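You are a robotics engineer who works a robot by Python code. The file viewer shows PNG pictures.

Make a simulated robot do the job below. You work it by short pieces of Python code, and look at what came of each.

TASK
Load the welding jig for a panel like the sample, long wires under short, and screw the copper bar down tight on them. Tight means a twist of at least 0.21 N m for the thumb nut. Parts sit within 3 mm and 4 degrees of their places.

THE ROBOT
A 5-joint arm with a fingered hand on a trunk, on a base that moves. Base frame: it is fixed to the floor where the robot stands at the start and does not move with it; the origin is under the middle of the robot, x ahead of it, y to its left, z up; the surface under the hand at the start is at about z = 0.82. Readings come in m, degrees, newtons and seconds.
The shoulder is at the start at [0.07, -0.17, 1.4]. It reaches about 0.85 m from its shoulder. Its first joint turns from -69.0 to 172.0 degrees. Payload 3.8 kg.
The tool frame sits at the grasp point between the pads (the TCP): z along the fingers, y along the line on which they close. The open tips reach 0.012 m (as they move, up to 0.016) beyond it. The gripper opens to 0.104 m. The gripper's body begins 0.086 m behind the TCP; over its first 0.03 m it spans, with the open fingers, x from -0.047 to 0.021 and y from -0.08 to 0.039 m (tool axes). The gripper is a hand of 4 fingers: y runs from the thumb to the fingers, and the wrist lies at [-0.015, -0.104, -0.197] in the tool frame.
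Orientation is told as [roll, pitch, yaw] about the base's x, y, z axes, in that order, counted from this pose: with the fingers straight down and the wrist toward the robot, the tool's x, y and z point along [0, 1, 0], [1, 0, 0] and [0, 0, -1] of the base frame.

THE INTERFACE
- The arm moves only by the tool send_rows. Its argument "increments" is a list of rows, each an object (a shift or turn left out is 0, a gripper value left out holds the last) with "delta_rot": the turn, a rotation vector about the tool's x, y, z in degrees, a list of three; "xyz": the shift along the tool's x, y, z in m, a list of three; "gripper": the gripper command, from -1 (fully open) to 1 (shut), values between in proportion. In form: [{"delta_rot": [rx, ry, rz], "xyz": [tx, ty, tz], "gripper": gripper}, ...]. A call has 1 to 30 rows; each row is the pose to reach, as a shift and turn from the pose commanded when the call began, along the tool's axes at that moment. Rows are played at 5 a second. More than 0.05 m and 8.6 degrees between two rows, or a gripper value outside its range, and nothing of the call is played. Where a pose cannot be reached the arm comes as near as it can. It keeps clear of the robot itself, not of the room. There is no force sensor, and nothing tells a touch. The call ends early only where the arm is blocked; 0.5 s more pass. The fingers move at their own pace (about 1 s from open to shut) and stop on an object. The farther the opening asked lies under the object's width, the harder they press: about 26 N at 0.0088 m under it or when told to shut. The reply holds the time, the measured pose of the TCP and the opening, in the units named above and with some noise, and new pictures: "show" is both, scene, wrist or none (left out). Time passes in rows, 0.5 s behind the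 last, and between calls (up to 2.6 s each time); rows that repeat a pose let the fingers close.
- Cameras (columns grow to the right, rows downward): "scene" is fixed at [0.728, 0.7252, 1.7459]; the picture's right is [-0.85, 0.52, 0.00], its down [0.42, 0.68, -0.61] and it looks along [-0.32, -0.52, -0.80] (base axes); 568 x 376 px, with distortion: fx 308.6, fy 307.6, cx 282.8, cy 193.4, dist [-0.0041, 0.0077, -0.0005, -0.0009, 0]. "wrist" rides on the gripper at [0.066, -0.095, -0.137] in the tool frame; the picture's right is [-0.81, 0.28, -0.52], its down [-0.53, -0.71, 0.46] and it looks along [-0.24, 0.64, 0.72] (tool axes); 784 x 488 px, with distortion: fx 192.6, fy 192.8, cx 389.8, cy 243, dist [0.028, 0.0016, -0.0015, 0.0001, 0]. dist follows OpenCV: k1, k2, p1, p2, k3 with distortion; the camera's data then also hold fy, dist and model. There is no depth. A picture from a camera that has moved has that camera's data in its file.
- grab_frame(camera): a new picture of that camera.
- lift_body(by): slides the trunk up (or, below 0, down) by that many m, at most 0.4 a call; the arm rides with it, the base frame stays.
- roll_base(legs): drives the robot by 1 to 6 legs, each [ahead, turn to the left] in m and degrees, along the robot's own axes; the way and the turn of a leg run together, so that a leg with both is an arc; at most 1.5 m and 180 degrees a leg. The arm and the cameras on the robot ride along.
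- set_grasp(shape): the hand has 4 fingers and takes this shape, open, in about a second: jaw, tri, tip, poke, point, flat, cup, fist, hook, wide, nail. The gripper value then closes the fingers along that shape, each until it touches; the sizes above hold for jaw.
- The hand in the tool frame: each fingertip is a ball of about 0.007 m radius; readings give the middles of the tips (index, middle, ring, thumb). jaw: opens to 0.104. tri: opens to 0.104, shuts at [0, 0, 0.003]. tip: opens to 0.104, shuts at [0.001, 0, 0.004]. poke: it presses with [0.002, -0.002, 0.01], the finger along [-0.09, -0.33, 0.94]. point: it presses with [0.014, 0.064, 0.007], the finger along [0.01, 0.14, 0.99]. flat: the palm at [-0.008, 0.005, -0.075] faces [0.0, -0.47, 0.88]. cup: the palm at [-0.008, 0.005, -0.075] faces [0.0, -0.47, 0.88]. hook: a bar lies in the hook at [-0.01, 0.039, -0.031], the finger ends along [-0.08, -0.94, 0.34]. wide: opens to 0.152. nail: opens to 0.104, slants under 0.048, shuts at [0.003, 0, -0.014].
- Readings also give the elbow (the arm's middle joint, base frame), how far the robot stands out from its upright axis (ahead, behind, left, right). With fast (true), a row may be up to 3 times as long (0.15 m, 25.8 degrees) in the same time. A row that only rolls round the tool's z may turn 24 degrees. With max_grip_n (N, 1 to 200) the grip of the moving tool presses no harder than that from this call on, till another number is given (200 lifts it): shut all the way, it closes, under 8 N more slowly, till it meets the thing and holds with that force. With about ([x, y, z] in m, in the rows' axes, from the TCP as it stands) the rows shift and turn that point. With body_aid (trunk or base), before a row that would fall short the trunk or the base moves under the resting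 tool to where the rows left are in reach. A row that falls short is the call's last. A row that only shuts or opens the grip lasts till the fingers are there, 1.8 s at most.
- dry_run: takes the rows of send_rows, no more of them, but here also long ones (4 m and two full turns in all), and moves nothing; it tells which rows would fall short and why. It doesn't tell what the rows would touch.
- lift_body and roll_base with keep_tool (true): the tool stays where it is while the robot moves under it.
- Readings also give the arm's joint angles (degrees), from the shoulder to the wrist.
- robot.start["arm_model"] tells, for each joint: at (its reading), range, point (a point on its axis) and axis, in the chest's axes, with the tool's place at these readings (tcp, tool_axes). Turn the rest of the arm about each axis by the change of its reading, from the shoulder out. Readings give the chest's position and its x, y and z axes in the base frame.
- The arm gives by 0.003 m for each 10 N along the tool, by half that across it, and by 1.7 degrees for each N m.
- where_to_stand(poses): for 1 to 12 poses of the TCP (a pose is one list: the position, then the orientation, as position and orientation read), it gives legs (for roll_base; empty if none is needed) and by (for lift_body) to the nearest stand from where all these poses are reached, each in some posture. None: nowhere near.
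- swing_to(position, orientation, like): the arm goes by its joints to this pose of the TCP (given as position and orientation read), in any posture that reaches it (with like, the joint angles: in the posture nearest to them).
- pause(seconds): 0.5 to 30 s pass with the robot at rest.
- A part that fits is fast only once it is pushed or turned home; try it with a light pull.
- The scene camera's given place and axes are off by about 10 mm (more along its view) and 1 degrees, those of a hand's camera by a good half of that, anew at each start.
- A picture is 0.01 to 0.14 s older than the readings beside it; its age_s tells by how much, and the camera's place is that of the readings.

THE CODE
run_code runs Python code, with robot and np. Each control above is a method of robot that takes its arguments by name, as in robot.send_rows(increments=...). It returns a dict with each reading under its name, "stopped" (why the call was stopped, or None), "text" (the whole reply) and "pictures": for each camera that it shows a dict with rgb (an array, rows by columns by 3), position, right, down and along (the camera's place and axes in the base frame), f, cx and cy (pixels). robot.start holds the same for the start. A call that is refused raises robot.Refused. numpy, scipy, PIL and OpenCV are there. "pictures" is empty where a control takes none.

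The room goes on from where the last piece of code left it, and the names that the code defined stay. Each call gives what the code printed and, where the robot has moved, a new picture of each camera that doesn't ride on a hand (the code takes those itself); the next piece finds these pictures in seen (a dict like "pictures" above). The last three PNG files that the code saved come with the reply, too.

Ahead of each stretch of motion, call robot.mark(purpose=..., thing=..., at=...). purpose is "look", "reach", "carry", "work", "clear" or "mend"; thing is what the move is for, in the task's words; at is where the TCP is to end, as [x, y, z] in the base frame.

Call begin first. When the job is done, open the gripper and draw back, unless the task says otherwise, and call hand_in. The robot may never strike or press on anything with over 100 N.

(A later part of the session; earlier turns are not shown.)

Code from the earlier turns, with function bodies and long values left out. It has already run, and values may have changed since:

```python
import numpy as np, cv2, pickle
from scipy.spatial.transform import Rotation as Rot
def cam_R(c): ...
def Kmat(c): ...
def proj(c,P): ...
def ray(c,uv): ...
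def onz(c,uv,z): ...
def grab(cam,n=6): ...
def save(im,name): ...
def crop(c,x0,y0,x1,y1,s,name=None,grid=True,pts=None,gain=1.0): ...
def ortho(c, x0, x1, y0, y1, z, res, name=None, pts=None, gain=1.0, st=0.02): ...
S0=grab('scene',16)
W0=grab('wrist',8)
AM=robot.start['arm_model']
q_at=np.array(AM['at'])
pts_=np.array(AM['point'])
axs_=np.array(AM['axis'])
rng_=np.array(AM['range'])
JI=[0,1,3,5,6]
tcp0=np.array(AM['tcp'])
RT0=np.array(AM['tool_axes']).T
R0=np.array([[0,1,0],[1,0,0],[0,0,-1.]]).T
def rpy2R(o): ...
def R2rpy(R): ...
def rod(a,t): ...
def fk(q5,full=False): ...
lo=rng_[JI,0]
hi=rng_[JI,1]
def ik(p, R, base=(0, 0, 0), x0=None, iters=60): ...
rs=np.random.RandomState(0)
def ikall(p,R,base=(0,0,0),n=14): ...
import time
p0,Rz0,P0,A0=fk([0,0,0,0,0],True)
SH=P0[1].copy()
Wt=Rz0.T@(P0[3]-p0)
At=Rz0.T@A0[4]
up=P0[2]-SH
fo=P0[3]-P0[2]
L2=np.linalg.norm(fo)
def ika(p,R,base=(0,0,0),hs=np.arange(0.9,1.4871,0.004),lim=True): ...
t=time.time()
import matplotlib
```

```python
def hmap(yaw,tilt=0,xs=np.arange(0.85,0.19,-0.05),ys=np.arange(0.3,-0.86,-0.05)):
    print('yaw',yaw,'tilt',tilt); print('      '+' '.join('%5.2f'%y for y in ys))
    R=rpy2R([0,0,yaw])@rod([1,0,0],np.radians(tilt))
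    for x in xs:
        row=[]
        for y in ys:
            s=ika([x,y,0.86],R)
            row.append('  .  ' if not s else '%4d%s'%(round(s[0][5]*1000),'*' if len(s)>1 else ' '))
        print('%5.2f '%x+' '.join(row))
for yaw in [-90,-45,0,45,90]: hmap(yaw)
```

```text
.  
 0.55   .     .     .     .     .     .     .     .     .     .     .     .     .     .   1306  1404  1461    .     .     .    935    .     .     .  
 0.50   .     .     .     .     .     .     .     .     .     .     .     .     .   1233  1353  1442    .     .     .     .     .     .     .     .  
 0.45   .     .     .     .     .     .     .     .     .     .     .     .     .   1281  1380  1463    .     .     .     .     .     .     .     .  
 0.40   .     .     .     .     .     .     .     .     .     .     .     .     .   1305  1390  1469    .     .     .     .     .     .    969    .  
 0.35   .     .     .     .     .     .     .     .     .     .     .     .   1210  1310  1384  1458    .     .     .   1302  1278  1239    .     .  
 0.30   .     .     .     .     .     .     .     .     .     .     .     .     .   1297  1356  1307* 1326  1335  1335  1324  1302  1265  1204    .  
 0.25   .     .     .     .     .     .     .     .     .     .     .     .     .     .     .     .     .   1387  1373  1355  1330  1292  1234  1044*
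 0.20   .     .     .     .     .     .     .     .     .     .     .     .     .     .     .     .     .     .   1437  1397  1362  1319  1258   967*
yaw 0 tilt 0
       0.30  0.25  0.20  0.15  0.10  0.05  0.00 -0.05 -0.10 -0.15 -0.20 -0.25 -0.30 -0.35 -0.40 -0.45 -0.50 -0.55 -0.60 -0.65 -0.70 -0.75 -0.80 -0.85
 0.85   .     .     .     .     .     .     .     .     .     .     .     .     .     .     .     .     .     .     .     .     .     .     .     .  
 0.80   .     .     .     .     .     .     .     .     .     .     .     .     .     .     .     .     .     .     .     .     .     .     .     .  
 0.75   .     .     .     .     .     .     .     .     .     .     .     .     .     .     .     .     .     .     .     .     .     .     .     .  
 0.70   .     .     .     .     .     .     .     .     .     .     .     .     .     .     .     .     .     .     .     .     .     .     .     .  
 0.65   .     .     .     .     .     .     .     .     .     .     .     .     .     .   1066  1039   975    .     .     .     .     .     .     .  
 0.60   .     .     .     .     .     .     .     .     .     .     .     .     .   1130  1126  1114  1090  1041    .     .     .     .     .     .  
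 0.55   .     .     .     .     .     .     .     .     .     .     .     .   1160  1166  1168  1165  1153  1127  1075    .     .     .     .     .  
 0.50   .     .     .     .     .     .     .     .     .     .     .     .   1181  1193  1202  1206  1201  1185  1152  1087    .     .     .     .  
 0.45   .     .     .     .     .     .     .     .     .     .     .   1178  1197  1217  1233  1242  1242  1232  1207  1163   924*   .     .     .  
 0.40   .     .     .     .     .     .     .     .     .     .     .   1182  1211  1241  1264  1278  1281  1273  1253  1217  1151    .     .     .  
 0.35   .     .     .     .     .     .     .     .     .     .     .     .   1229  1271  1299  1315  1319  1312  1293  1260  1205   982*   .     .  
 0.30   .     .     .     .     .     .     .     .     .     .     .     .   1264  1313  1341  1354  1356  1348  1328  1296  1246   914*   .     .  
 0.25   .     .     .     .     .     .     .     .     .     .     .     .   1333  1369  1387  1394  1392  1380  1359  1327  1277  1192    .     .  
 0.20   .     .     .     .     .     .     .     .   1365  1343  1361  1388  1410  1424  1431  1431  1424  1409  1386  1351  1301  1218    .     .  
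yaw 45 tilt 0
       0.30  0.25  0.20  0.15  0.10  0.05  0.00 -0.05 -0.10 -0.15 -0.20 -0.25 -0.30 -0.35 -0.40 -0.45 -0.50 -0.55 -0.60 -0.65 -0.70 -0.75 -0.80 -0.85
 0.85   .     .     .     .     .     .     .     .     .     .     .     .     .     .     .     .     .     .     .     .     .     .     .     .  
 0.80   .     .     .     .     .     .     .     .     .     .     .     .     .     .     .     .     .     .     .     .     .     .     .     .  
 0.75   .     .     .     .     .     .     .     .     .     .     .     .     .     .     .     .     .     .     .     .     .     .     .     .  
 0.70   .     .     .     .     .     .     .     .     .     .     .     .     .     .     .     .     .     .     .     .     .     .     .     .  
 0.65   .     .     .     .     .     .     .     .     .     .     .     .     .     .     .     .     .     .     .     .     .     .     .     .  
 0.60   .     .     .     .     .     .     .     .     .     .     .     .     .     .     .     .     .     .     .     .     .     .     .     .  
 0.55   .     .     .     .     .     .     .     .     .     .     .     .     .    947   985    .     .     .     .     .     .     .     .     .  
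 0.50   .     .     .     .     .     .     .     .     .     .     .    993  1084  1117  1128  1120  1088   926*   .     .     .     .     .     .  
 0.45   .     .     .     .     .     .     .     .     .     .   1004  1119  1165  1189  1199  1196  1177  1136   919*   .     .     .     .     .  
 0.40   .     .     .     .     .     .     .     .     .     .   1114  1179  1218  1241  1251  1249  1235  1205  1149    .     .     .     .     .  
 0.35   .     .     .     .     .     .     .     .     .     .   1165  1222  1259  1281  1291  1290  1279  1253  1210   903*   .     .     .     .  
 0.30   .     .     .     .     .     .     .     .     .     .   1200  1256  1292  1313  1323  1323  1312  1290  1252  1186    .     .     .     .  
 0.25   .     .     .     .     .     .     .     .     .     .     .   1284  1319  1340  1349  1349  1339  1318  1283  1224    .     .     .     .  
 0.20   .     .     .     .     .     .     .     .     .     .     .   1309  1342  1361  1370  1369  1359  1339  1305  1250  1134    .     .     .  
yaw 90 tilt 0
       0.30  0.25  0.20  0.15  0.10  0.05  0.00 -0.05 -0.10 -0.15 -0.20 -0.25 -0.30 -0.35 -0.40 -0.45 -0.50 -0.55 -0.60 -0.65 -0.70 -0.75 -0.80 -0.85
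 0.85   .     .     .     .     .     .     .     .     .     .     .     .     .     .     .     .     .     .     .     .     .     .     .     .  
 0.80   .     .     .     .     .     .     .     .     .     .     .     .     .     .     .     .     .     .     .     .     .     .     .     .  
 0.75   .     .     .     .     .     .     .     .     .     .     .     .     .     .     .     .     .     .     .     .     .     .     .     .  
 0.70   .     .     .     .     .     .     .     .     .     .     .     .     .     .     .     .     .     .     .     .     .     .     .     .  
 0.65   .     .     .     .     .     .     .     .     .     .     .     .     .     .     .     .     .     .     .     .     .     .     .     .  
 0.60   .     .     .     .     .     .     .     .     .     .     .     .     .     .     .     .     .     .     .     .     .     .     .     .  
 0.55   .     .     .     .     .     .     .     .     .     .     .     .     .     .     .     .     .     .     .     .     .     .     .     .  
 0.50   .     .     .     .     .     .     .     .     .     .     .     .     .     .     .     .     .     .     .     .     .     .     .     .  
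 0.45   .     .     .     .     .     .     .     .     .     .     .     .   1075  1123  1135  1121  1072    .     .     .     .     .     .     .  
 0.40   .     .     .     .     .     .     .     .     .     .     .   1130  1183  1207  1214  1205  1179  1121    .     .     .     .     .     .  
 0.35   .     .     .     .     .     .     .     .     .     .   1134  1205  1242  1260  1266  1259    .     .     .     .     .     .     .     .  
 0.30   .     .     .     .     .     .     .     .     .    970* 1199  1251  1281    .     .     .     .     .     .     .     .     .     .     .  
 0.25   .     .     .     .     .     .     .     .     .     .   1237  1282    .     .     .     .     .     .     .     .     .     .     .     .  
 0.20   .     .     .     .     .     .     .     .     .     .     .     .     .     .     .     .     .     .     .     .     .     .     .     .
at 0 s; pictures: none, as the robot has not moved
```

```python
for dz in [0.02,0.04,0.06,0.1,0.15,-0.04,-0.08]:
    r=robot.dry_run(increments=[{'xyz':[0,0,dz*k/5]} for k in range(1,6)])
    print(dz,{k:v for k,v in r.items() if k not in('pictures',)})
r=robot.where_to_stand(poses=[[0.445,-0.35,0.85,0,0,83],[0.465,-0.06,0.87,0,0,-7],[0.465,-0.06,0.87,0,0,83]])
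print(r)
r=robot.where_to_stand(poses=[[0.465,-0.06,0.87,0,0,-7]])
print(r)
for yaw in [-90,-60,-30]: hmap(yaw,xs=np.arange(0.7,0.04,-0.05),ys=np.arange(-0.1,-0.86,-0.05))
```

```text
(row 1: the arm can't take that pose from this posture; short by 0.018 m and 0.0 degrees; the last pose is in reach with the trunk moved by -0.1 m; with body_aid the robot looks for a place from which the rows are in reach)", 'fingertips at the last pose, as now bent (base frame)': [[0.466, -0.637, 0.941], [0.467, -0.654, 0.94], [0.467, -0.671, 0.944], [0.349, -0.643, 0.942]]}
0.15 {'stopped': None, 'text': "would fall short: row 1, 2, 3, 4, 5 (row 1: the arm can't take that pose from this posture; short by 0.028 m and 0.0 degrees; the last pose is in reach with the trunk moved by -0.15 m; with body_aid the robot looks for a place from which the rows are in reach)\nfingertips at the last pose, as now bent (base frame): [[0.466, -0.637, 0.891], [0.467, -0.654, 0.89], [0.467, -0.671, 0.894], [0.349, -0.643, 0.892]]", 'would fall short': "row 1, 2, 3, 4, 5 (row 1: the arm can't take that pose from this posture; short by 0.028 m and 0.0 degrees; the last pose is in reach with the trunk moved by -0.15 m; with body_aid the robot looks for a place from which the rows are in reach)", 'fingertips at the last pose, as now bent (base frame)': [[0.466, -0.637, 0.891], [0.467, -0.654, 0.89], [0.467, -0.671, 0.894], [0.349, -0.643, 0.892]]}
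-0.04 {'stopped': None, 'text': "would fall short: row 1, 2, 3, 4, 5 (row 1: the arm can't take that pose from this posture; short by 0.007 m and 0.0 degrees; no clear posture reaches the last pose from here; it does with the tool turned by [11.0, -11.0, 0.0] degrees about the base axes; with body_aid the robot looks for a place from which the rows are in reach)\nfingertips at the last pose, as now bent (base frame): [[0.466, -0.637, 1.081], [0.467, -0.654, 1.08], [0.467, -0.671, 1.084], [0.349, -0.643, 1.082]]", 'would fall short': "row 1, 2, 3, 4, 5 (row 1: the arm can't take that pose from this posture; short by 0.007 m and 0.0 degrees; no clear posture reaches the last pose from here; it does with the tool turned by [11.0, -11.0, 0.0] degrees about the base axes; with body_aid the robot looks for a place from which the rows are in reach)", 'fingertips at the last pose, as now bent (base frame)': [[0.466, -0.637, 1.081], [0.467, -0.654, 1.08], [0.467, -0.671, 1.084], [0.349, -0.643, 1.082]]}
-0.08 {'stopped': None, 'text': "would fall short: row 1, 2, 3, 4, 5 (row 1: the arm can't take that pose from this posture; short by 0.015 m and 0.0 degrees; no clear posture reaches the last pose from here; with body_aid the robot looks for a place from which the rows are in reach)\nfingertips at the last pose, as now bent (base frame): [[0.466, -0.637, 1.121], [0.467, -0.654, 1.12], [0.467, -0.671, 1.124], [0.349, -0.643, 1.122]]", 'would fall short': "row 1, 2, 3, 4, 5 (row 1: the arm can't take that pose from this posture; short by 0.015 m and 0.0 degrees; no clear posture reaches the last pose from here; with body_aid the robot looks for a place from which the rows are in reach)", 'fingertips at the last pose, as now bent (base frame)': [[0.466, -0.637, 1.121], [0.467, -0.654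, 1.12], [0.467, -0.671, 1.124], [0.349, -0.643, 1.122]]}
{'stopped': None, 'text': 'legs: None\nby: None', 'legs': None, 'by': None, 'pictures': {}}
{'stopped': None, 'text': 'legs: [[0.0, 45.0], [0.2121, 0.0], [0.0, -45.0]]\nby: 0.0', 'legs': [[0.0, 45.0], [0.2121, 0.0], [0.0, -45.0]], 'by': 0.0, 'pictures': {}}
yaw -90 tilt 0
      -0.10 -0.15 -0.20 -0.25 -0.30 -0.35 -0.40 -0.45 -0.50 -0.55 -0.60 -0.65 -0.70 -0.75 -0.80 -0.85
 0.70   .     .     .     .     .     .     .     .     .     .     .     .     .     .     .     .  
 0.65   .     .     .     .     .     .     .     .     .     .     .     .     .     .     .     .  
 0.60   .     .     .     .     .     .     .     .     .     .     .     .     .     .     .     .  
 0.55   .     .     .     .     .     .     .     .     .     .     .     .     .     .     .     .  
 0.50   .     .     .     .     .     .     .     .     .   1218  1031* 1043*   .     .     .     .  
 0.45   .     .     .     .     .     .     .     .   1284  1339  1367   934*  960* 1026*   .     .  
 0.40   .     .     .     .     .     .     .   1286  1355  1401  1427  1429  1390   931* 1019*   .  
 0.35   .     .     .     .     .     .     .   1339  1397  1441  1469  1473    .     .    933    .  
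 0.30   .     .     .     .     .     .   1297  1369  1424  1467    .     .     .     .     .    978 
 0.25   .     .     .     .     .     .   1320  1385  1437  1481    .     .     .     .     .    924 
 0.20   .     .     .     .     .     .   1326  1388  1439    .     .     .     .     .     .     .  
 0.15   .     .     .     .     .     .   1317  1375  1426  1475    .     .     .     .     .     .  
 0.10   .     .     .     .     .     .     .     .   1388  1443    .     .     .     .     .     .  
 0.05   .     .     .     .     .     .     .     .     .     .     .     .     .     .     .     .  
yaw -60 tilt 0
      -0.10 -0.15 -0.20 -0.25 -0.30 -0.35 -0.40 -0.45 -0.50 -0.55 -0.60 -0.65 -0.70 -0.75 -0.80 -0.85
 0.70   .     .     .     .     .     .     .     .     .     .     .     .     .     .     .     .  
 0.65   .     .     .     .     .     .     .     .     .     .     .     .     .     .     .     .  
 0.60   .     .     .     .     .     .     .     .   1063* 1004* 1002* 1053*   .     .     .     .  
 0.55   .     .     .     .     .     .     .   1231  1324   905*  904*  925   982    .     .     .  
 0.50   .     .     .     .     .     .   1201  1315  1386  1435    .     .     .    977    .     .  
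 0.45   .     .     .     .     .     .   1276  1360  1425  1476    .     .     .     .     .     .  
 0.40   .     .     .     .     .   1208  1313  1385  1447    .     .     .     .     .    927    .  
 0.35   .     .     .     .     .   1247  1331  1395  1455    .     .     .     .     .     .     .  
 0.30   .     .     .     .     .   1262  1332  1390  1447    .     .     .     .     .     .    973 
 0.25   .     .     .     .     .   1257  1314    .   1414    .     .     .     .     .     .    924 
 0.20   .     .     .     .     .     .     .     .     .     .   1392  1371  1350  1319    .    906 
 0.15   .     .     .     .     .     .     .     .     .     .     .   1430  1383  1342  1291   903*
 0.10   .     .     .     .     .     .     .     .     .     .     .     .   1424  1368  1307   911*
 0.05   .     .     .     .     .     .     .     .     .     .     .     .   1456  1388  1318   932*
yaw -30 tilt 0
      -0.10 -0.15 -0.20 -0.25 -0.30 -0.35 -0.40 -0.45 -0.50 -0.55 -0.60 -0.65 -0.70 -0.75 -0.80 -0.85
 0.70   .     .     .     .     .     .    964*  925   935    .     .     .     .     .     .     .  
 0.65   .     .     .     .     .    955* 1407    .     .     .     .     .     .     .     .     .  
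 0.60   .     .     .     .     .   1357  1465    .     .     .     .     .     .     .     .     .  
 0.55   .     .     .     .   1229  1402    .     .     .     .     .     .     .     .     .     .  
 0.50   .     .     .     .   1283  1427    .     .     .     .     .   1199  1142    .     .     .  
 0.45   .     .     .     .   1310  1436    .     .   1282  1272  1257  1232  1190   929*   .     .  
 0.40   .     .     .     .   1318  1430    .   1287  1291  1290  1281  1261  1227  1168    .     .  
 0.35   .     .     .     .   1311  1405  1277  1296  1310  1314  1309  1292  1261  1211   978*   .  
 0.30   .     .     .     .   1282  1252* 1304* 1336  1350  1351  1343  1325  1294  1246   903*   .  
 0.25   .     .     .     .     .     .     .     .   1425  1404  1384  1360  1326  1277  1198    .  
 0.20   .     .     .     .     .     .     .     .     .   1465  1429  1395  1356  1304  1224    .  
 0.15   .     .     .     .     .     .     .     .     .     .   1469  1426  1381  1324  1239    .  
 0.10   .     .     .     .     .     .     .     .     .     .     .   1449  1398  1336   909*   .  
 0.05   .     .     .     .     .     .     .     .     .     .     .   1461  1406  1336   943*   .
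at 0 s; pictures: scene
```

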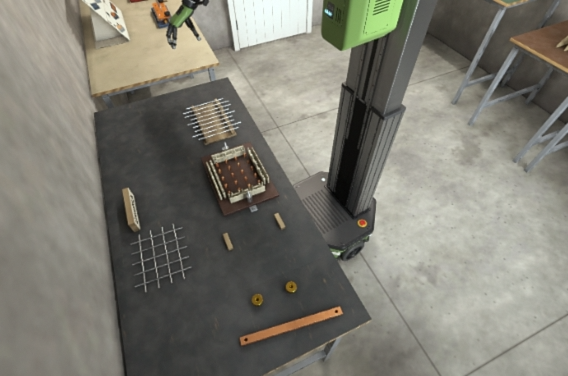

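```python
for dz in [0.002,0.004,0.01,0.02,0.04,0.06]:
    r=robot.dry_run(increments=[{'xyz':[0,0,dz*k/5]} for k in range(1,6)])
    print(dz,r['would fall short'] if 'would fall short' in r else r['text'])
Rc=rpy2R([0,0,0]); pc=np.array([0.4083,-0.6423,1.0447])
def row_to(p,R,pc,Rc): return {'xyz':(Rc.T@(np.array(p)-pc)).tolist(),'delta_rot':Rot.from_matrix(Rc.T@R).as_rotvec(degrees=True).tolist()}
# rows exactly on the 5-joint manifold
q=q_at[JI].copy(); rows=[]
for k in range(1,11):
    p,R=fk(q+np.array([0.5,-1,2,-1,1])*k); rows.append(row_to(p+[0,0,1.4004],R,pc,Rc))
print(robot.dry_run(increments=rows)['text'])
for off in [0.002,0.004,0.006,0.01,0.02,0.03]:
    rows=[]
    for k in range(1,11):
        p,R=fk(q+np.array([0.5,-1,2,-1,1])*k); rows.append(row_to(p+[0,0,1.4004-off*k/10],R,pc,Rc))
    print(off,robot.dry_run(increments=rows)['text'][:260])
print([m for m in dir(robot) if not m.startswith('_')])
```

```text
0.002 every row is in reach
fingertips at the last pose, as now bent (base frame): [[0.466, -0.637, 1.039], [0.467, -0.654, 1.038], [0.467, -0.671, 1.042], [0.349, -0.643, 1.04]]
0.004 every row is in reach
fingertips at the last pose, as now bent (base frame): [[0.466, -0.637, 1.037], [0.467, -0.654, 1.036], [0.467, -0.671, 1.04], [0.349, -0.643, 1.038]]
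0.01 row 3, 4, 5 (row 3: the arm can't take that pose from this posture; short by 0.004 m and 0.0 degrees; no clear posture reaches the last pose from here; it does with the tool turned by [0.0, -15.0, 0.0] degrees about the base axes; with body_aid the robot looks for a place from which the rows are in reach)
0.02 row 2, 3, 4, 5 (row 2: the arm can't take that pose from this posture; short by 0.005 m and 0.0 degrees; no clear posture reaches the last pose from here; with body_aid the robot looks for a place from which the rows are in reach)
0.04 row 1, 2, 3, 4, 5 (row 1: the arm can't take that pose from this posture; short by 0.006 m and 0.0 degrees; no clear posture reaches the last pose from here; it does with the tool turned by [-11.0, 11.0, 0.0] degrees about the base axes; with body_aid the robot looks for a place from which the rows are in reach)
0.06 row 1, 2, 3, 4, 5 (row 1: the arm can't take that pose from this posture; short by 0.01 m and 0.0 degrees; no clear posture reaches the last pose from here; with body_aid the robot looks for a place from which the rows are in reach)
every row is in reach
fingertips at the last pose, as now bent (base frame): [[0.458, -0.514, 0.999], [0.456, -0.53, 0.992], [0.454, -0.547, 0.99], [0.341, -0.501, 0.995]]
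0.002 every row is in reach
fingertips at the last pose, as now bent (base frame): [[0.458, -0.514, 0.997], [0.456, -0.53, 0.99], [0.454, -0.547, 0.988], [0.341, -0.501, 0.993]]
0.004 would fall short: row 6, 9, 10 (row 6: the arm can't take that pose from this posture; short by 0.007 m and 1.0 degrees; no clear posture reaches the last pose from here; it does with the tool turned by [18.0, -23.0, -7.0] degrees about the base axes; with bod
0.006 would fall short: row 5, 6, 7, 8, 9, 10 (row 5: the arm can't take that pose from this posture; short by 0.007 m and 1.0 degrees; no clear posture reaches the last pose from here; it does with the tool turned by [18.0, -23.0, -7.0] degrees about the base axes;
0.01 would fall short: row 5, 6, 7, 8, 9, 10 (row 5: the arm can't take that pose from this posture; short by 0.014 m and 2.0 degrees; no clear posture reaches the last pose from here; it does with the tool turned by [18.0, -23.0, -7.0] degrees about the base axes;
0.02 would fall short: row 3, 4, 5, 6, 7, 8, 9, 10 (row 3: the arm can't take that pose from this posture; short by 0.008 m and 1.0 degrees; no clear posture reaches the last pose from here; it does with the tool turned by [-15.0, 2.0, 0.0] degrees about the base a
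0.03 would fall short: row 2, 3, 4, 5, 6, 7, 8, 9, 10 (row 2: the arm can't take that pose from this posture; short by 0.008 m and 1.0 degrees; no clear posture reaches the last pose from here; with body_aid the robot looks for a place from which the rows are in re
['Refused', 'start']
at 0 s; pictures: scene
```

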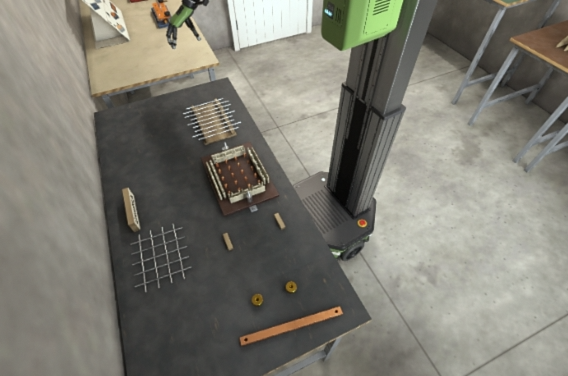

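```python
crop(S0,280,130,410,280,8,'base.png',gain=1.5)
ortho(S0,-0.45,0.55,-0.5,0.5,0.2,0.001,'o.png',st=0.05,gain=1.5)
crop(W0,0,330,400,488,3.5,'w.png',gain=1.6)
A=np.radians(-6.7); ex=np.array([np.cos(A),np.sin(A),0]); ey=np.array([-np.sin(A),np.cos(A),0])
JC=np.array([0.470,-0.04,0.86]); RC=np.array([0.450,-0.352,0.845])
tr=[(RC+ey*0.027*k,83.3) for k in (-4,0,4)]
tl=[(JC+ex*k,-6.7) for k in (-0.06,0.06)]
ts=[(JC+ey*k,83.3) for k in (-0.08,0.08)]
def margin(s): return np.min(np.r_[s[:5]-lo,hi-s[:5]])
def best(p,yaw,base,tilts=(0,)):
    b=None
    for t in tilts:
        for s in ika(p,rpy2R([0,0,yaw])@rod([1,0,0],np.radians(t)),base,hs=np.arange(1.08,1.44,0.008)):
            m=margin(s)
            if m>3 and s[2]>20 and (b is None or m>b[0]): b=(m,t,s)
        if b: return b
    return b
res=[];t=time.time()
for th in range(-10,100,10):
    for bx in np.arange(-0.2,0.11,0.04):
        for by in np.arange(-0.5,0.4,0.04):
            ok=[]
            for grp in (tr,ts,tl):
                g=[]
                for p,y in grp:
                    b=best(p,y,(bx,by,th))
                    if b is None: g=None;break
                    g.append(b)
                ok.append(g)
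                if ok[0] is None: break
            if ok[0] and (ok[1] or ok[2]): res.append((th,bx,by,ok))
print(time.time()-t,len(res))
for th,bx,by,ok in res:
    print(th,round(bx,2),round(by,2),[None if g is None else (round(min(b[0] for b in g)),[round(b[2][5],2) for b in g]) for g in ok])
```

```text
3.473151445388794 54
40 -0.16 -0.06 [(5, [np.float64(1.16), np.float64(1.24), np.float64(1.24)]), None, (19, [np.float64(1.25), np.float64(1.37)])]
50 -0.2 -0.14 [(6, [np.float64(1.2), np.float64(1.25), np.float64(1.24)]), None, (22, [np.float64(1.27), np.float64(1.36)])]
50 -0.16 -0.14 [(4, [np.float64(1.26), np.float64(1.29), np.float64(1.28)]), None, (11, [np.float64(1.23), np.float64(1.35)])]
50 -0.16 -0.1 [(4, [np.float64(1.22), np.float64(1.28), np.float64(1.28)]), (12, [np.float64(1.27), np.float64(1.12)]), (27, [np.float64(1.31), np.float64(1.42)])]
60 -0.2 -0.22 [(7, [np.float64(1.28), np.float64(1.3), np.float64(1.28)]), None, (22, [np.float64(1.28), np.float64(1.37)])]
60 -0.2 -0.18 [(6, [np.float64(1.25), np.float64(1.29), np.float64(1.29)]), (13, [np.float64(1.26), np.float64(1.12)]), (34, [np.float64(1.35), np.float64(1.42)])]
60 -0.16 -0.22 [(5, [np.float64(1.32), np.float64(1.33), np.float64(1.31)]), (13, [np.float64(1.27), np.float64(1.11)]), (10, [np.float64(1.23), np.float64(1.36)])]
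60 -0.16 -0.18 [(5, [np.float64(1.3), np.float64(1.33), np.float64(1.32)]), (12, [np.float64(1.29), np.float64(1.16)]), (23, [np.float64(1.31), np.float64(1.41)])]
60 -0.16 -0.14 [(5, [np.float64(1.26), np.float64(1.32), np.float64(1.32)]), (11, [np.float64(1.31), np.float64(1.19)]), None]
60 -0.12 -0.26 [(5, [np.float64(1.36), np.float64(1.36), np.float64(1.32)]), (13, [np.float64(1.26), np.float64(1.08)]), None]
60 -0.12 -0.22 [(4, [np.float64(1.35), np.float64(1.36), np.float64(1.33)]), (12, [np.float64(1.28), np.float64(1.14)]), None]
60 -0.12 -0.18 [(4, [np.float64(1.34), np.float64(1.36), np.float64(1.35)]), (11, [np.float64(1.31), np.float64(1.18)]), (11, [np.float64(1.26), np.float64(1.39)])]
60 -0.12 -0.14 [(4, [np.float64(1.31), np.float64(1.35), np.float64(1.35)]), (10, [np.float64(1.33), np.float64(1.22)]), None]
60 -0.12 -0.1 [(4, [np.float64(1.27), np.float64(1.34), np.float64(1.35)]), (9, [np.float64(1.35), np.float64(1.25)]), None]
60 -0.08 -0.26 [(3, [np.float64(1.39), np.float64(1.38), np.float64(1.33)]), (12, [np.float64(1.27), np.float64(1.1)]), None]
70 -0.2 -0.34 [(9, [np.float64(1.34), np.float64(1.33), np.float64(1.29)]), None, (11, [np.float64(1.21), np.float64(1.3)])]
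70 -0.2 -0.3 [(9, [np.float64(1.33), np.float64(1.34), np.float64(1.3)]), (13, [np.float64(1.26), np.float64(1.09)]), (25, [np.float64(1.31), np.float64(1.37)])]
70 -0.2 -0.26 [(8, [np.float64(1.31), np.float64(1.33), np.float64(1.31)]), (13, [np.float64(1.28), np.float64(1.14)]), (35, [np.float64(1.36), np.float64(1.42)])]
70 -0.2 -0.22 [(8, [np.float64(1.27), np.float64(1.32), np.float64(1.32)]), (12, [np.float64(1.3), np.float64(1.18)]), None]
70 -0.16 -0.34 [(8, [np.float64(1.37), np.float64(1.36), np.float64(1.31)]), (14, [np.float64(1.25), np.float64(1.08)]), None]
70 -0.16 -0.3 [(8, [np.float64(1.36), np.float64(1.36), np.float64(1.33)]), (13, [np.float64(1.28), np.float64(1.13)]), (14, [np.float64(1.27), np.float64(1.37)])]
70 -0.16 -0.26 [(8, [np.float64(1.35), np.float64(1.37), np.float64(1.35)]), (12, [np.float64(1.31), np.float64(1.18)]), (25, [np.float64(1.33), np.float64(1.42)])]
70 -0.16 -0.22 [(7, [np.float64(1.33), np.float64(1.36), np.float64(1.35)]), (11, [np.float64(1.33), np.float64(1.21)]), None]
70 -0.12 -0.34 [(7, [np.float64(1.4), np.float64(1.38), np.float64(1.33)]), (14, [np.float64(1.27), np.float64(1.11)]), None]
70 -0.12 -0.3 [(7, [np.float64(1.39), np.float64(1.39), np.float64(1.35)]), (13, [np.float64(1.3), np.float64(1.16)]), None]
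70 -0.12 -0.26 [(7, [np.float64(1.38), np.float64(1.39), np.float64(1.37)]), (12, [np.float64(1.32), np.float64(1.2)]), (13, [np.float64(1.28), np.float64(1.4)])]
70 -0.12 -0.22 [(7, [np.float64(1.36), np.float64(1.39), np.float64(1.38)]), (11, [np.float64(1.35), np.float64(1.23)]), None]
70 -0.12 -0.18 [(6, [np.float64(1.34), np.float64(1.38), np.float64(1.38)]), (10, [np.float64(1.37), np.float64(1.26)]), None]
70 -0.08 -0.38 [(7, [np.float64(1.42), np.float64(1.38), np.float64(1.32)]), (9, [np.float64(1.24), np.float64(1.08)]), None]
70 -0.08 -0.34 [(7, [np.float64(1.42), np.float64(1.4), np.float64(1.35)]), (13, [np.float64(1.28), np.float64(1.13)]), None]
70 -0.08 -0.3 [(6, [np.float64(1.42), np.float64(1.41), np.float64(1.37)]), (12, [np.float64(1.31), np.float64(1.17)]), None]
70 -0.08 -0.26 [(6, [np.float64(1.41), np.float64(1.41), np.float64(1.39)]), (11, [np.float64(1.34), np.float64(1.21)]), None]
70 -0.08 -0.22 [(6, [np.float64(1.39), np.float64(1.41), np.float64(1.4)]), (10, [np.float64(1.36), np.float64(1.24)]), (10, [np.float64(1.28), np.float64(1.42)])]
70 -0.08 -0.18 [(5, [np.float64(1.37), np.float64(1.41), np.float64(1.4)]), (10, [np.float64(1.38), np.float64(1.27)]), None]
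70 -0.08 -0.14 [(5, [np.float64(1.33), np.float64(1.4), np.float64(1.41)]), (9, [np.float64(1.4), np.float64(1.31)]), None]
70 -0.04 -0.26 [(5, [np.float64(1.43), np.float64(1.43), np.float64(1.4)]), (11, [np.float64(1.34), np.float64(1.22)]), None]
70 -0.04 -0.18 [(4, [np.float64(1.39), np.float64(1.43), np.float64(1.42)]), (9, [np.float64(1.39), np.float64(1.28)]), (5, [np.float64(1.27), np.float64(1.41)])]
70 -0.04 -0.14 [(4, [np.float64(1.36), np.float64(1.42), np.float64(1.43)]), (8, [np.float64(1.41), np.float64(1.31)]), None]
80 -0.2 -0.42 [(12, [np.float64(1.37), np.float64(1.35), np.float64(1.3)]), None, (22, [np.float64(1.27), np.float64(1.3)])]
80 -0.2 -0.38 [(12, [np.float64(1.37), np.float64(1.36), np.float64(1.32)]), (13, [np.float64(1.27), np.float64(1.1)]), (29, [np.float64(1.35), np.float64(1.37)])]
80 -0.2 -0.34 [(12, [np.float64(1.35), np.float64(1.36), np.float64(1.34)]), (13, [np.float64(1.29), np.float64(1.15)]), (20, [np.float64(1.4), np.float64(1.41)])]
80 -0.2 -0.3 [(12, [np.float64(1.33), np.float64(1.36), np.float64(1.35)]), (13, [np.float64(1.32), np.float64(1.19)]), None]
80 -0.16 -0.42 [(12, [np.float64(1.4), np.float64(1.38), np.float64(1.33)]), (13, [np.float64(1.26), np.float64(1.09)]), (9, [np.float64(1.22), np.float64(1.32)])]
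80 -0.16 -0.38 [(12, [np.float64(1.4), np.float64(1.39), np.float64(1.35)]), (13, [np.float64(1.29), np.float64(1.14)]), (23, [np.float64(1.31), np.float64(1.39)])]
80 -0.16 -0.34 [(11, [np.float64(1.39), np.float64(1.39), np.float64(1.36)]), (13, [np.float64(1.32), np.float64(1.19)]), None]
80 -0.16 -0.3 [(11, [np.float64(1.38), np.float64(1.39), np.float64(1.38)]), (13, [np.float64(1.34), np.float64(1.22)]), None]
80 -0.12 -0.38 [(11, [np.float64(1.43), np.float64(1.42), np.float64(1.37)]), (13, [np.float64(1.31), np.float64(1.17)]), (10, [np.float64(1.27), np.float64(1.38)])]
80 -0.12 -0.34 [(11, [np.float64(1.42), np.float64(1.42), np.float64(1.39)]), (13, [np.float64(1.34), np.float64(1.21)]), (20, [np.float64(1.33), np.float64(1.43)])]
80 -0.12 -0.3 [(11, [np.float64(1.41), np.float64(1.42), np.float64(1.4)]), (12, [np.float64(1.36), np.float64(1.24)]), None]
80 -0.12 -0.26 [(11, [np.float64(1.39), np.float64(1.42), np.float64(1.41)]), (12, [np.float64(1.38), np.float64(1.27)]), None]
90 -0.2 -0.5 [(14, [np.float64(1.4), np.float64(1.37), np.float64(1.31)]), None, (29, [np.float64(1.31), np.float64(1.23)])]
90 -0.2 -0.42 [(14, [np.float64(1.38), np.float64(1.38), np.float64(1.35)]), (11, [np.float64(1.3), np.float64(1.13)]), None]
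90 -0.16 -0.42 [(15, [np.float64(1.43), np.float64(1.42), np.float64(1.38)]), (11, [np.float64(1.32), np.float64(1.18)]), None]
90 -0.16 -0.38 [(15, [np.float64(1.41), np.float64(1.42), np.float64(1.39)]), (12, [np.float64(1.35), np.float64(1.22)]), None]
at 0 s; pictures: base.png, o.png, w.png
```

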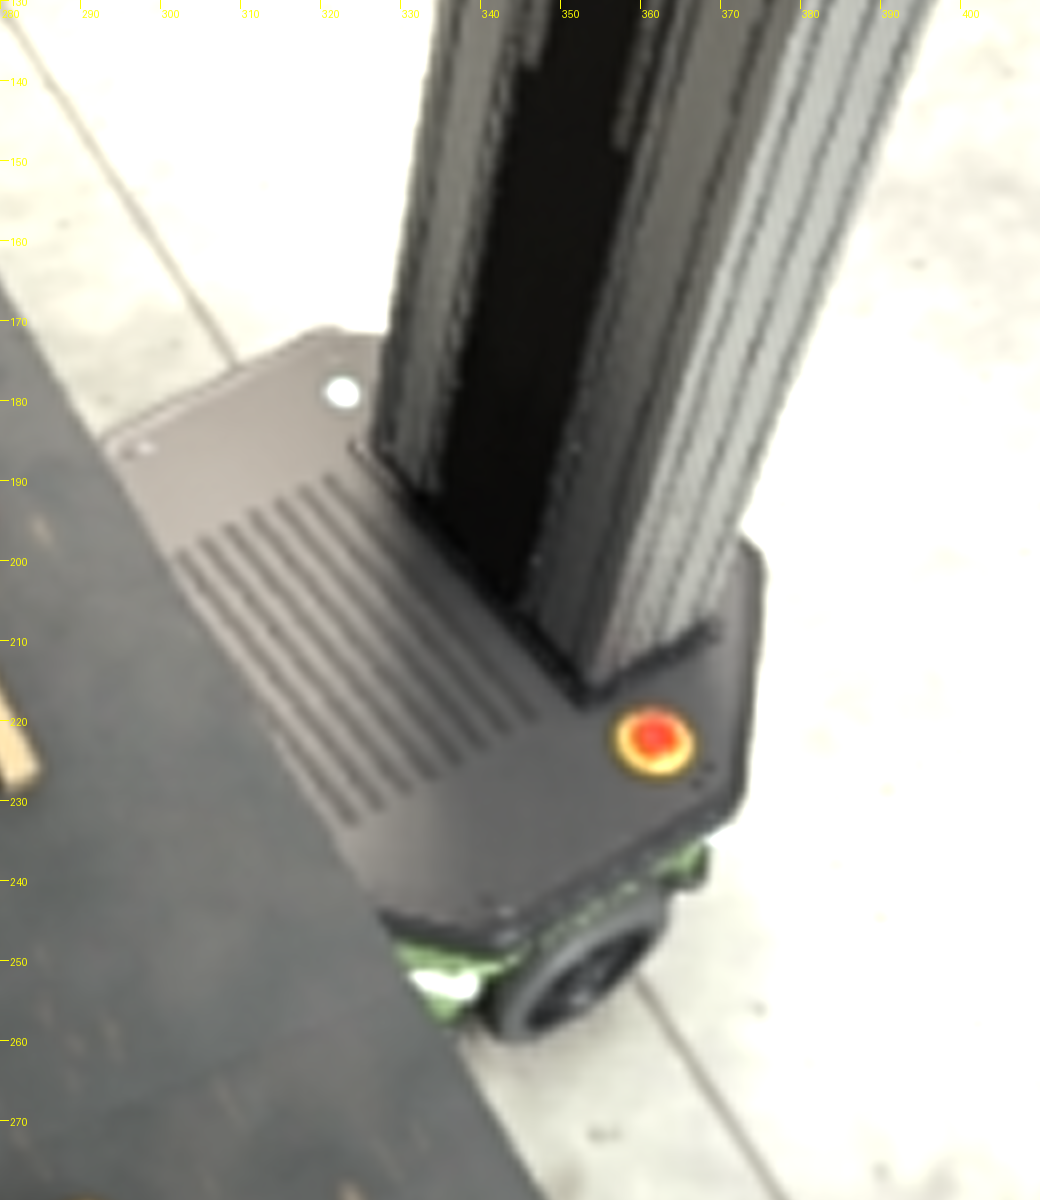

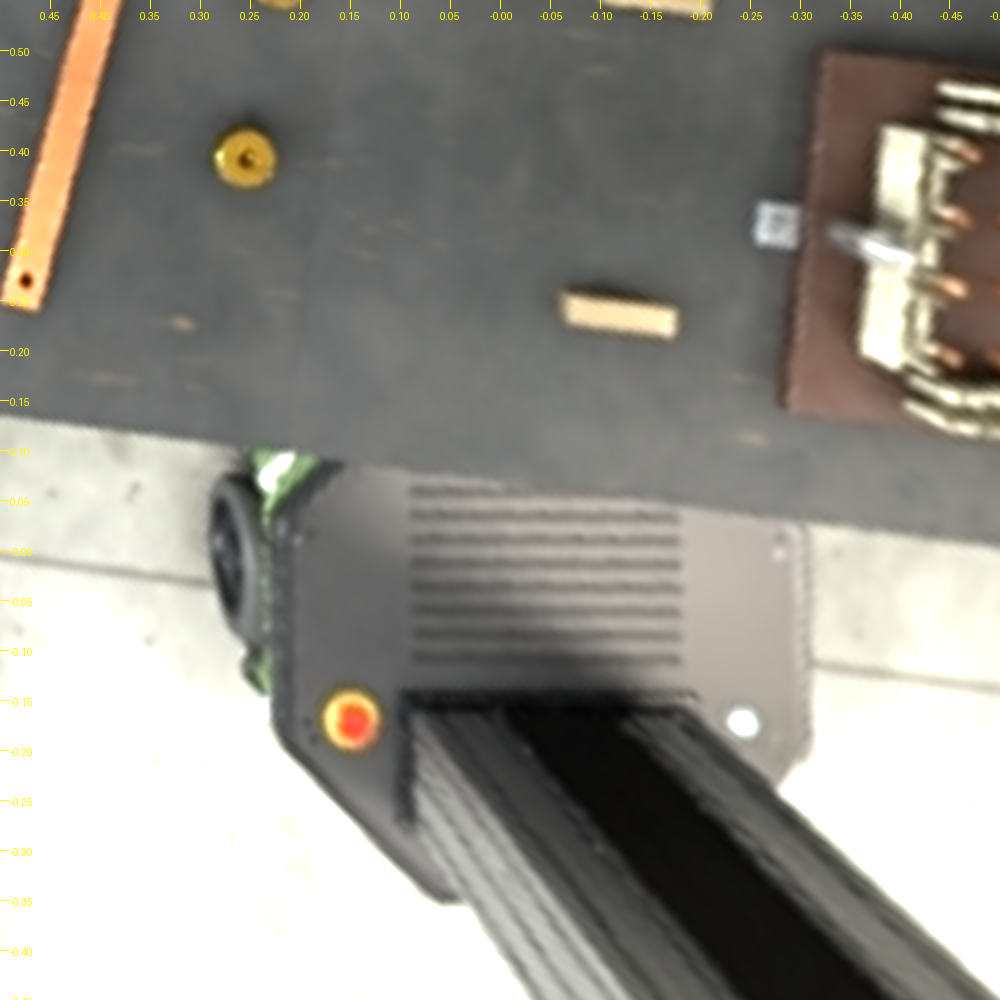

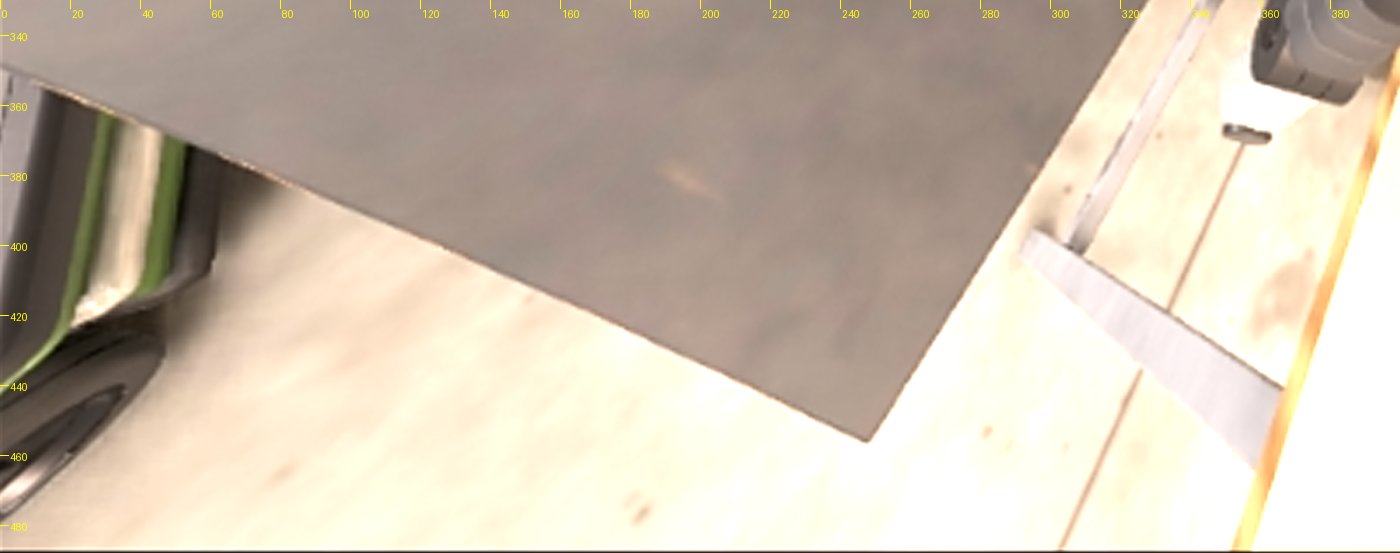

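```python
def Rtool(yaw,a=0,b=0): # a: about tool x, b: about tool y
    return rpy2R([0,0,yaw])@rod([1,0,0],np.radians(a))@rod([0,1,0],np.radians(b))
def sweep(x,y,a,b,yaws=np.arange(-90,151,10)):
    H=[]
    for yw in yaws:
        s=[s for s in ika([x,y,0.88],Rtool(yw,a,b),hs=np.arange(1.1,1.48,0.01)) if margin(s)>2 and s[1]>60 and s[0]<-10]
        H.append(s[0][5] if s else np.nan)
    return yaws,np.array(H)
def longest(H,tol):
    bst=(0,0)
    for i in range(len(H)):
        for j in range(i+1,len(H)):
            seg=H[i:j+1]
            if np.isnan(seg).any() or np.ptp(seg)>tol: break
            if j-i>bst[1]-bst[0]: bst=(i,j)
    return bst
out=[];t=time.time()
for a in (0,-10,10):
  for b in (0,-15,15):
    o=[]
    for x in np.arange(0.1,0.51,0.05):
        for y in np.arange(-0.3,-0.66,-0.05):
            yw,H=sweep(x,y,a,b); i,j=longest(H,0.012)
            o.append((yw[j]-yw[i],round(x,2),round(y,2),yw[i],yw[j],round(H[i],3)))
    o.sort(reverse=True); print(a,b,[tuple(float(v) for v in k) for k in o[:5]])
print(time.time()-t)
for x,y in [(0.35,-0.35),(0.35,-0.4),(0.3,-0.4),(0.35,-0.45),(0.4,-0.35),(0.4,-0.4)]:
    print(x,y,np.round(sweep(x,y,0,0)[1],3))
```

```text
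0 0 [(60.0, 0.4, -0.3, -10.0, 50.0, 1.234), (60.0, 0.4, -0.35, -10.0, 50.0, 1.254), (60.0, 0.4, -0.4, -20.0, 40.0, 1.282), (60.0, 0.35, -0.3, 20.0, 80.0, 1.271), (60.0, 0.35, -0.35, 0.0, 60.0, 1.29)]
0 -15 [(70.0, 0.4, -0.45, -10.0, 60.0, 1.291), (60.0, 0.35, -0.3, 50.0, 110.0, 1.272), (60.0, 0.35, -0.35, 30.0, 90.0, 1.292), (60.0, 0.3, -0.35, 20.0, 80.0, 1.331), (50.0, 0.4, -0.3, 40.0, 90.0, 1.223)]
0 15 [(50.0, 0.4, -0.4, -40.0, 10.0, 1.272), (50.0, 0.4, -0.45, -50.0, 0.0, 1.291), (50.0, 0.3, -0.3, -20.0, 30.0, 1.313), (40.0, 0.4, -0.3, -10.0, 30.0, 1.232), (40.0, 0.4, -0.35, -20.0, 20.0, 1.261)]
-10 0 [(50.0, 0.45, -0.3, -10.0, 40.0, 1.18), (50.0, 0.45, -0.4, -20.0, 30.0, 1.222), (50.0, 0.45, -0.45, -30.0, 20.0, 1.251), (40.0, 0.45, -0.35, 0.0, 40.0, 1.203), (40.0, 0.45, -0.5, -30.0, 10.0, 1.252)]
-10 -15 [(40.0, 0.45, -0.55, -20.0, 20.0, 1.253), (40.0, 0.35, -0.3, 30.0, 70.0, 1.281), (30.0, 0.5, -0.35, 10.0, 40.0, 1.161), (30.0, 0.5, -0.4, 10.0, 40.0, 1.18), (30.0, 0.5, -0.45, 0.0, 30.0, 1.201)]
-10 15 [(40.0, 0.45, -0.5, -50.0, -10.0, 1.25), (30.0, 0.45, -0.3, -10.0, 20.0, 1.173), (30.0, 0.45, -0.45, -30.0, 0.0, 1.243), (30.0, 0.45, -0.55, -50.0, -20.0, 1.252), (30.0, 0.4, -0.35, -20.0, 10.0, 1.262)]
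10 0 [(90.0, 0.35, -0.3, 0.0, 90.0, 1.281), (80.0, 0.4, -0.3, 30.0, 110.0, 1.252), (70.0, 0.35, -0.35, 0.0, 70.0, 1.302), (60.0, 0.4, -0.35, 30.0, 90.0, 1.273), (50.0, 0.35, -0.4, 0.0, 50.0, 1.322)]
10 -15 [(100.0, 0.4, -0.35, 20.0, 120.0, 1.273), (90.0, 0.4, -0.3, 30.0, 120.0, 1.243), (80.0, 0.4, -0.4, 20.0, 100.0, 1.291), (70.0, 0.35, -0.4, 10.0, 80.0, 1.31), (70.0, 0.35, -0.45, 10.0, 80.0, 1.323)]
10 15 [(70.0, 0.35, -0.3, -30.0, 40.0, 1.271), (70.0, 0.35, -0.35, -40.0, 30.0, 1.294), (60.0, 0.35, -0.4, -40.0, 20.0, 1.321), (60.0, 0.3, -0.35, -30.0, 30.0, 1.322), (60.0, 0.3, -0.4, -40.0, 20.0, 1.342)]
19.81605315208435
0.35 -0.35 [  nan   nan   nan   nan   nan   nan   nan 1.264 1.273 1.29  1.294 1.302 1.302 1.301 1.293 1.291 1.283 1.281 1.28    nan   nan   nan   nan   nan   nan]
0.35 -0.4 [  nan   nan   nan   nan   nan   nan 1.293 1.3   1.31  1.314 1.321 1.321 1.314 1.312 1.303 1.3   1.291 1.283   nan   nan   nan   nan   nan   nan   nan]
0.3 -0.4 [  nan   nan   nan   nan   nan 1.301 1.322 1.343 1.353 1.36  1.36  1.353 1.351 1.343 1.334 1.331   nan   nan   nan   nan   nan   nan   nan   nan   nan]
0.35 -0.45 [  nan   nan   nan   nan   nan   nan 1.312 1.321 1.33  1.332 1.332 1.33  1.321 1.312 1.302 1.292 1.283   nan   nan   nan   nan   nan   nan   nan   nan]
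0.4 -0.35 [  nan   nan   nan   nan   nan   nan   nan 1.271 1.254 1.26  1.262 1.263 1.263 1.261 1.253 1.244 1.24  1.231 1.223 1.222 1.23    nan   nan   nan   nan]
0.4 -0.4 [  nan   nan   nan   nan   nan   nan   nan 1.282 1.281 1.282 1.282 1.282 1.281 1.272 1.263 1.253 1.243 1.234 1.232 1.232   nan   nan   nan   nan   nan]
at 0 s; pictures: none, as the robot has not moved
```

```python
def iks(p,R,base,hmin=1.0,m=1):
    out=[]
    for s in ika(p,R,base,hs=np.arange(hmin,1.4871,0.004)):
        x,e=ik(p,R,base,s)
        if e<1e-4 and margin(x)>m: out.append(x)
    return out
def fkw(q,h,base):
    Rb=rod([0,0,1],np.radians(base[2])); p,R=fk(q); return Rb@p+[base[0],base[1],h],Rb@R
for base in [(-0.17,-0.31,75),(-0.16,-0.27,72)]:
    print(base)
    for p,y in tr+tl+ts:
        print(p,y,[np.round(s,2).tolist() for s in iks(p,Rtool(y),base)])
    a=iks(tr[1][0],Rtool(83.3),base)[0]; b=iks(JC,Rtool(-6.7),base)[0]
    for u in np.linspace(0,1,11):
        q=a[:5]*(1-u)+b[:5]*u; p,R=fkw(q,1.45,base); print(round(u,1),p,R2rpy(R))
```

```text
(-0.17, -0.31, 75)
[ 0.4374 -0.4593  0.845 ] 83.3 [[-56.51, 57.26, 39.2, 56.74, 50.48, 1.37]]
[ 0.45  -0.352  0.845] 83.3 [[-55.74, 63.92, 55.68, 39.88, 57.17, 1.38]]
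[ 0.4626 -0.2447  0.845 ] 83.3 [[-54.73, 73.95, 67.97, 27.23, 67.25, 1.35]]
[ 0.4104 -0.033   0.86  ] -6.7 [[0.86, 36.66, 90.65, -86.37, 82.83, 1.35]]
[ 0.5296 -0.047   0.86  ] -6.7 [[17.45, 37.07, 45.48, -54.51, 72.89, 1.42]]
[ 0.4607 -0.1195  0.86  ] 83.3 [[-53.36, 89.21, 79.43, 15.56, 82.57, 1.3]]
[0.4793 0.0395 0.86  ] 83.3 [[-50.89, 115.58, 75.18, 20.36, 109.04, 1.17]]
0.0 [ 0.45   -0.352   0.9192] [-0.  -0.  83.3]
0.1 [ 0.4716 -0.3236  0.9018] [-3.8542 -1.5288 74.2523]
0.2 [ 0.4901 -0.2949  0.8884] [-6.4111 -3.4762 64.9565]
0.3 [ 0.5049 -0.266   0.8788] [-7.6846 -5.4683 55.4877]
0.4 [ 0.5151 -0.2366  0.8725] [-7.7953 -7.1445 45.9083]
0.5 [ 0.5204 -0.2064  0.8695] [-6.9639 -8.1952 36.3081]
0.6 [ 0.5205 -0.1752  0.8699] [-5.4943 -8.3953 26.8243]
0.7 [ 0.5153 -0.1428  0.874 ] [-3.7386 -7.6281 17.63  ]
0.8 [ 0.505  -0.1093  0.8822] [-2.0481 -5.8923  8.8992]
0.9 [ 0.4898 -0.0748  0.8953] [-0.7264 -3.2902  0.766 ]
1.0 [ 0.47   -0.04    0.9137] [ 0.   0.  -6.7]
(-0.16, -0.27, 72)
[ 0.4374 -0.4593  0.845 ] 83.3 [[-57.81, 57.95, 37.94, 60.06, 48.64, 1.36]]
[ 0.45  -0.352  0.845] 83.3 [[-56.88, 63.91, 55.37, 42.19, 54.65, 1.37]]
[ 0.4626 -0.2447  0.845 ] 83.3 [[-55.61, 73.12, 68.59, 28.5, 63.94, 1.35]]
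[ 0.4104 -0.033   0.86  ] -6.7 [[-3.74, 36.78, 96.9, -87.13, 83.18, 1.35]]
[ 0.5296 -0.047   0.86  ] -6.7 [[12.16, 36.22, 51.69, -54.73, 73.73, 1.43]]
[ 0.4607 -0.1195  0.86  ] 83.3 [[-53.84, 87.42, 81.62, 15.17, 78.34, 1.31]]
[0.4793 0.0395 0.86  ] 83.3 [[-50.53, 113.76, 80.93, 16.48, 104.87, 1.19]]
0.0 [ 0.45   -0.352   0.9208] [-0.  -0.  83.3]
0.1 [ 0.4693 -0.3243  0.9011] [-3.6135 -1.0651 74.2891]
0.2 [ 0.4861 -0.2957  0.8859] [-6.07   -2.6163 65.0369]
0.3 [ 0.4995 -0.2664  0.8747] [-7.3604 -4.3109 55.6308]
0.4 [ 0.509  -0.2364  0.8675] [-7.5732 -5.812  46.1353]
0.5 [ 0.5141 -0.2055  0.864 ] [-6.8896 -6.8236 36.6274]
0.6 [ 0.5146 -0.1737  0.8644] [-5.5681 -7.1205 27.2175]
0.7 [ 0.5103 -0.141   0.8689] [-3.917  -6.5703 18.047 ]
0.8 [ 0.5013 -0.1076  0.8777] [-2.2558 -5.1432  9.2637]
0.9 [ 0.4878 -0.0737  0.8913] [-0.8735 -2.9055  0.9904]
1.0 [ 0.47   -0.04    0.9099] [-0.   0.  -6.7]
at 0 s; pictures: none, as the robot has not moved
```

```python
LOG=[]; PICS={'W0':W0,'S0':S0}
def show(r,keys=('stopped','time','position','orientation','gripper_width','joint angles','chest position','chest axes','robot x, y, heading','trunk travel left (down, up)')):
    print({k:r.get(k) for k in keys})
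def note(r):
    LOG.append({k:v for k,v in r.items() if k!='pictures'}); return r
robot.mark(purpose='reach',thing='long wire',at=[0.45,-0.30,0.95])
r=note(robot.roll_base(legs=[[0,43.6]])); show(r)
PICS['W1']=grab('wrist',6); PICS['W1']['r']=LOG[-1]
r=note(robot.roll_base(legs=[[-0.377,31.4]])); show(r)
PICS['W2']=grab('wrist',6); PICS['W2']['r']=LOG[-1]
crop(PICS['W1'],0,0,784,488,2,'w1.png'); crop(PICS['W2'],0,0,784,488,2,'w2.png')
```

```text
{'stopped': None, 'time': 2.6, 'position': [0.7424, -0.167, 1.0439], 'orientation': [0.0, -0.1, 44.8], 'gripper_width': 0.1036, 'joint angles': [-53.0, 100.6, 0.0, 62.5, 0.0, 27.4, 100.6], 'chest position': [-0.0005, -0.0007, 1.4005], 'chest axes': [[0.709, 0.7052, 0.0004], [-0.7052, 0.709, 0.0006], [0.0001, -0.0007, 1.0]], 'robot x, y, heading': [-0.0033, 0.0002, 44.8], 'trunk travel left (down, up)': [-0.853, 0.087]}
{'stopped': None, 'time': 5.4, 'position': [0.5355, -0.0763, 1.0442], 'orientation': [0.0, 0.0, 76.8], 'gripper_width': 0.1035, 'joint angles': [-53.0, 100.6, 0.0, 62.5, 0.0, 27.5, 100.6], 'chest position': [-0.1836, -0.3293, 1.4002], 'chest axes': [[0.2282, 0.9736, 0.0007], [-0.9736, 0.2282, 0.0002], [0.0, -0.0007, 1.0]], 'robot x, y, heading': [-0.181, -0.3271, 76.8], 'trunk travel left (down, up)': [-0.853, 0.087]}
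at 5 s; pictures: scene, w1.png, w2.png
```

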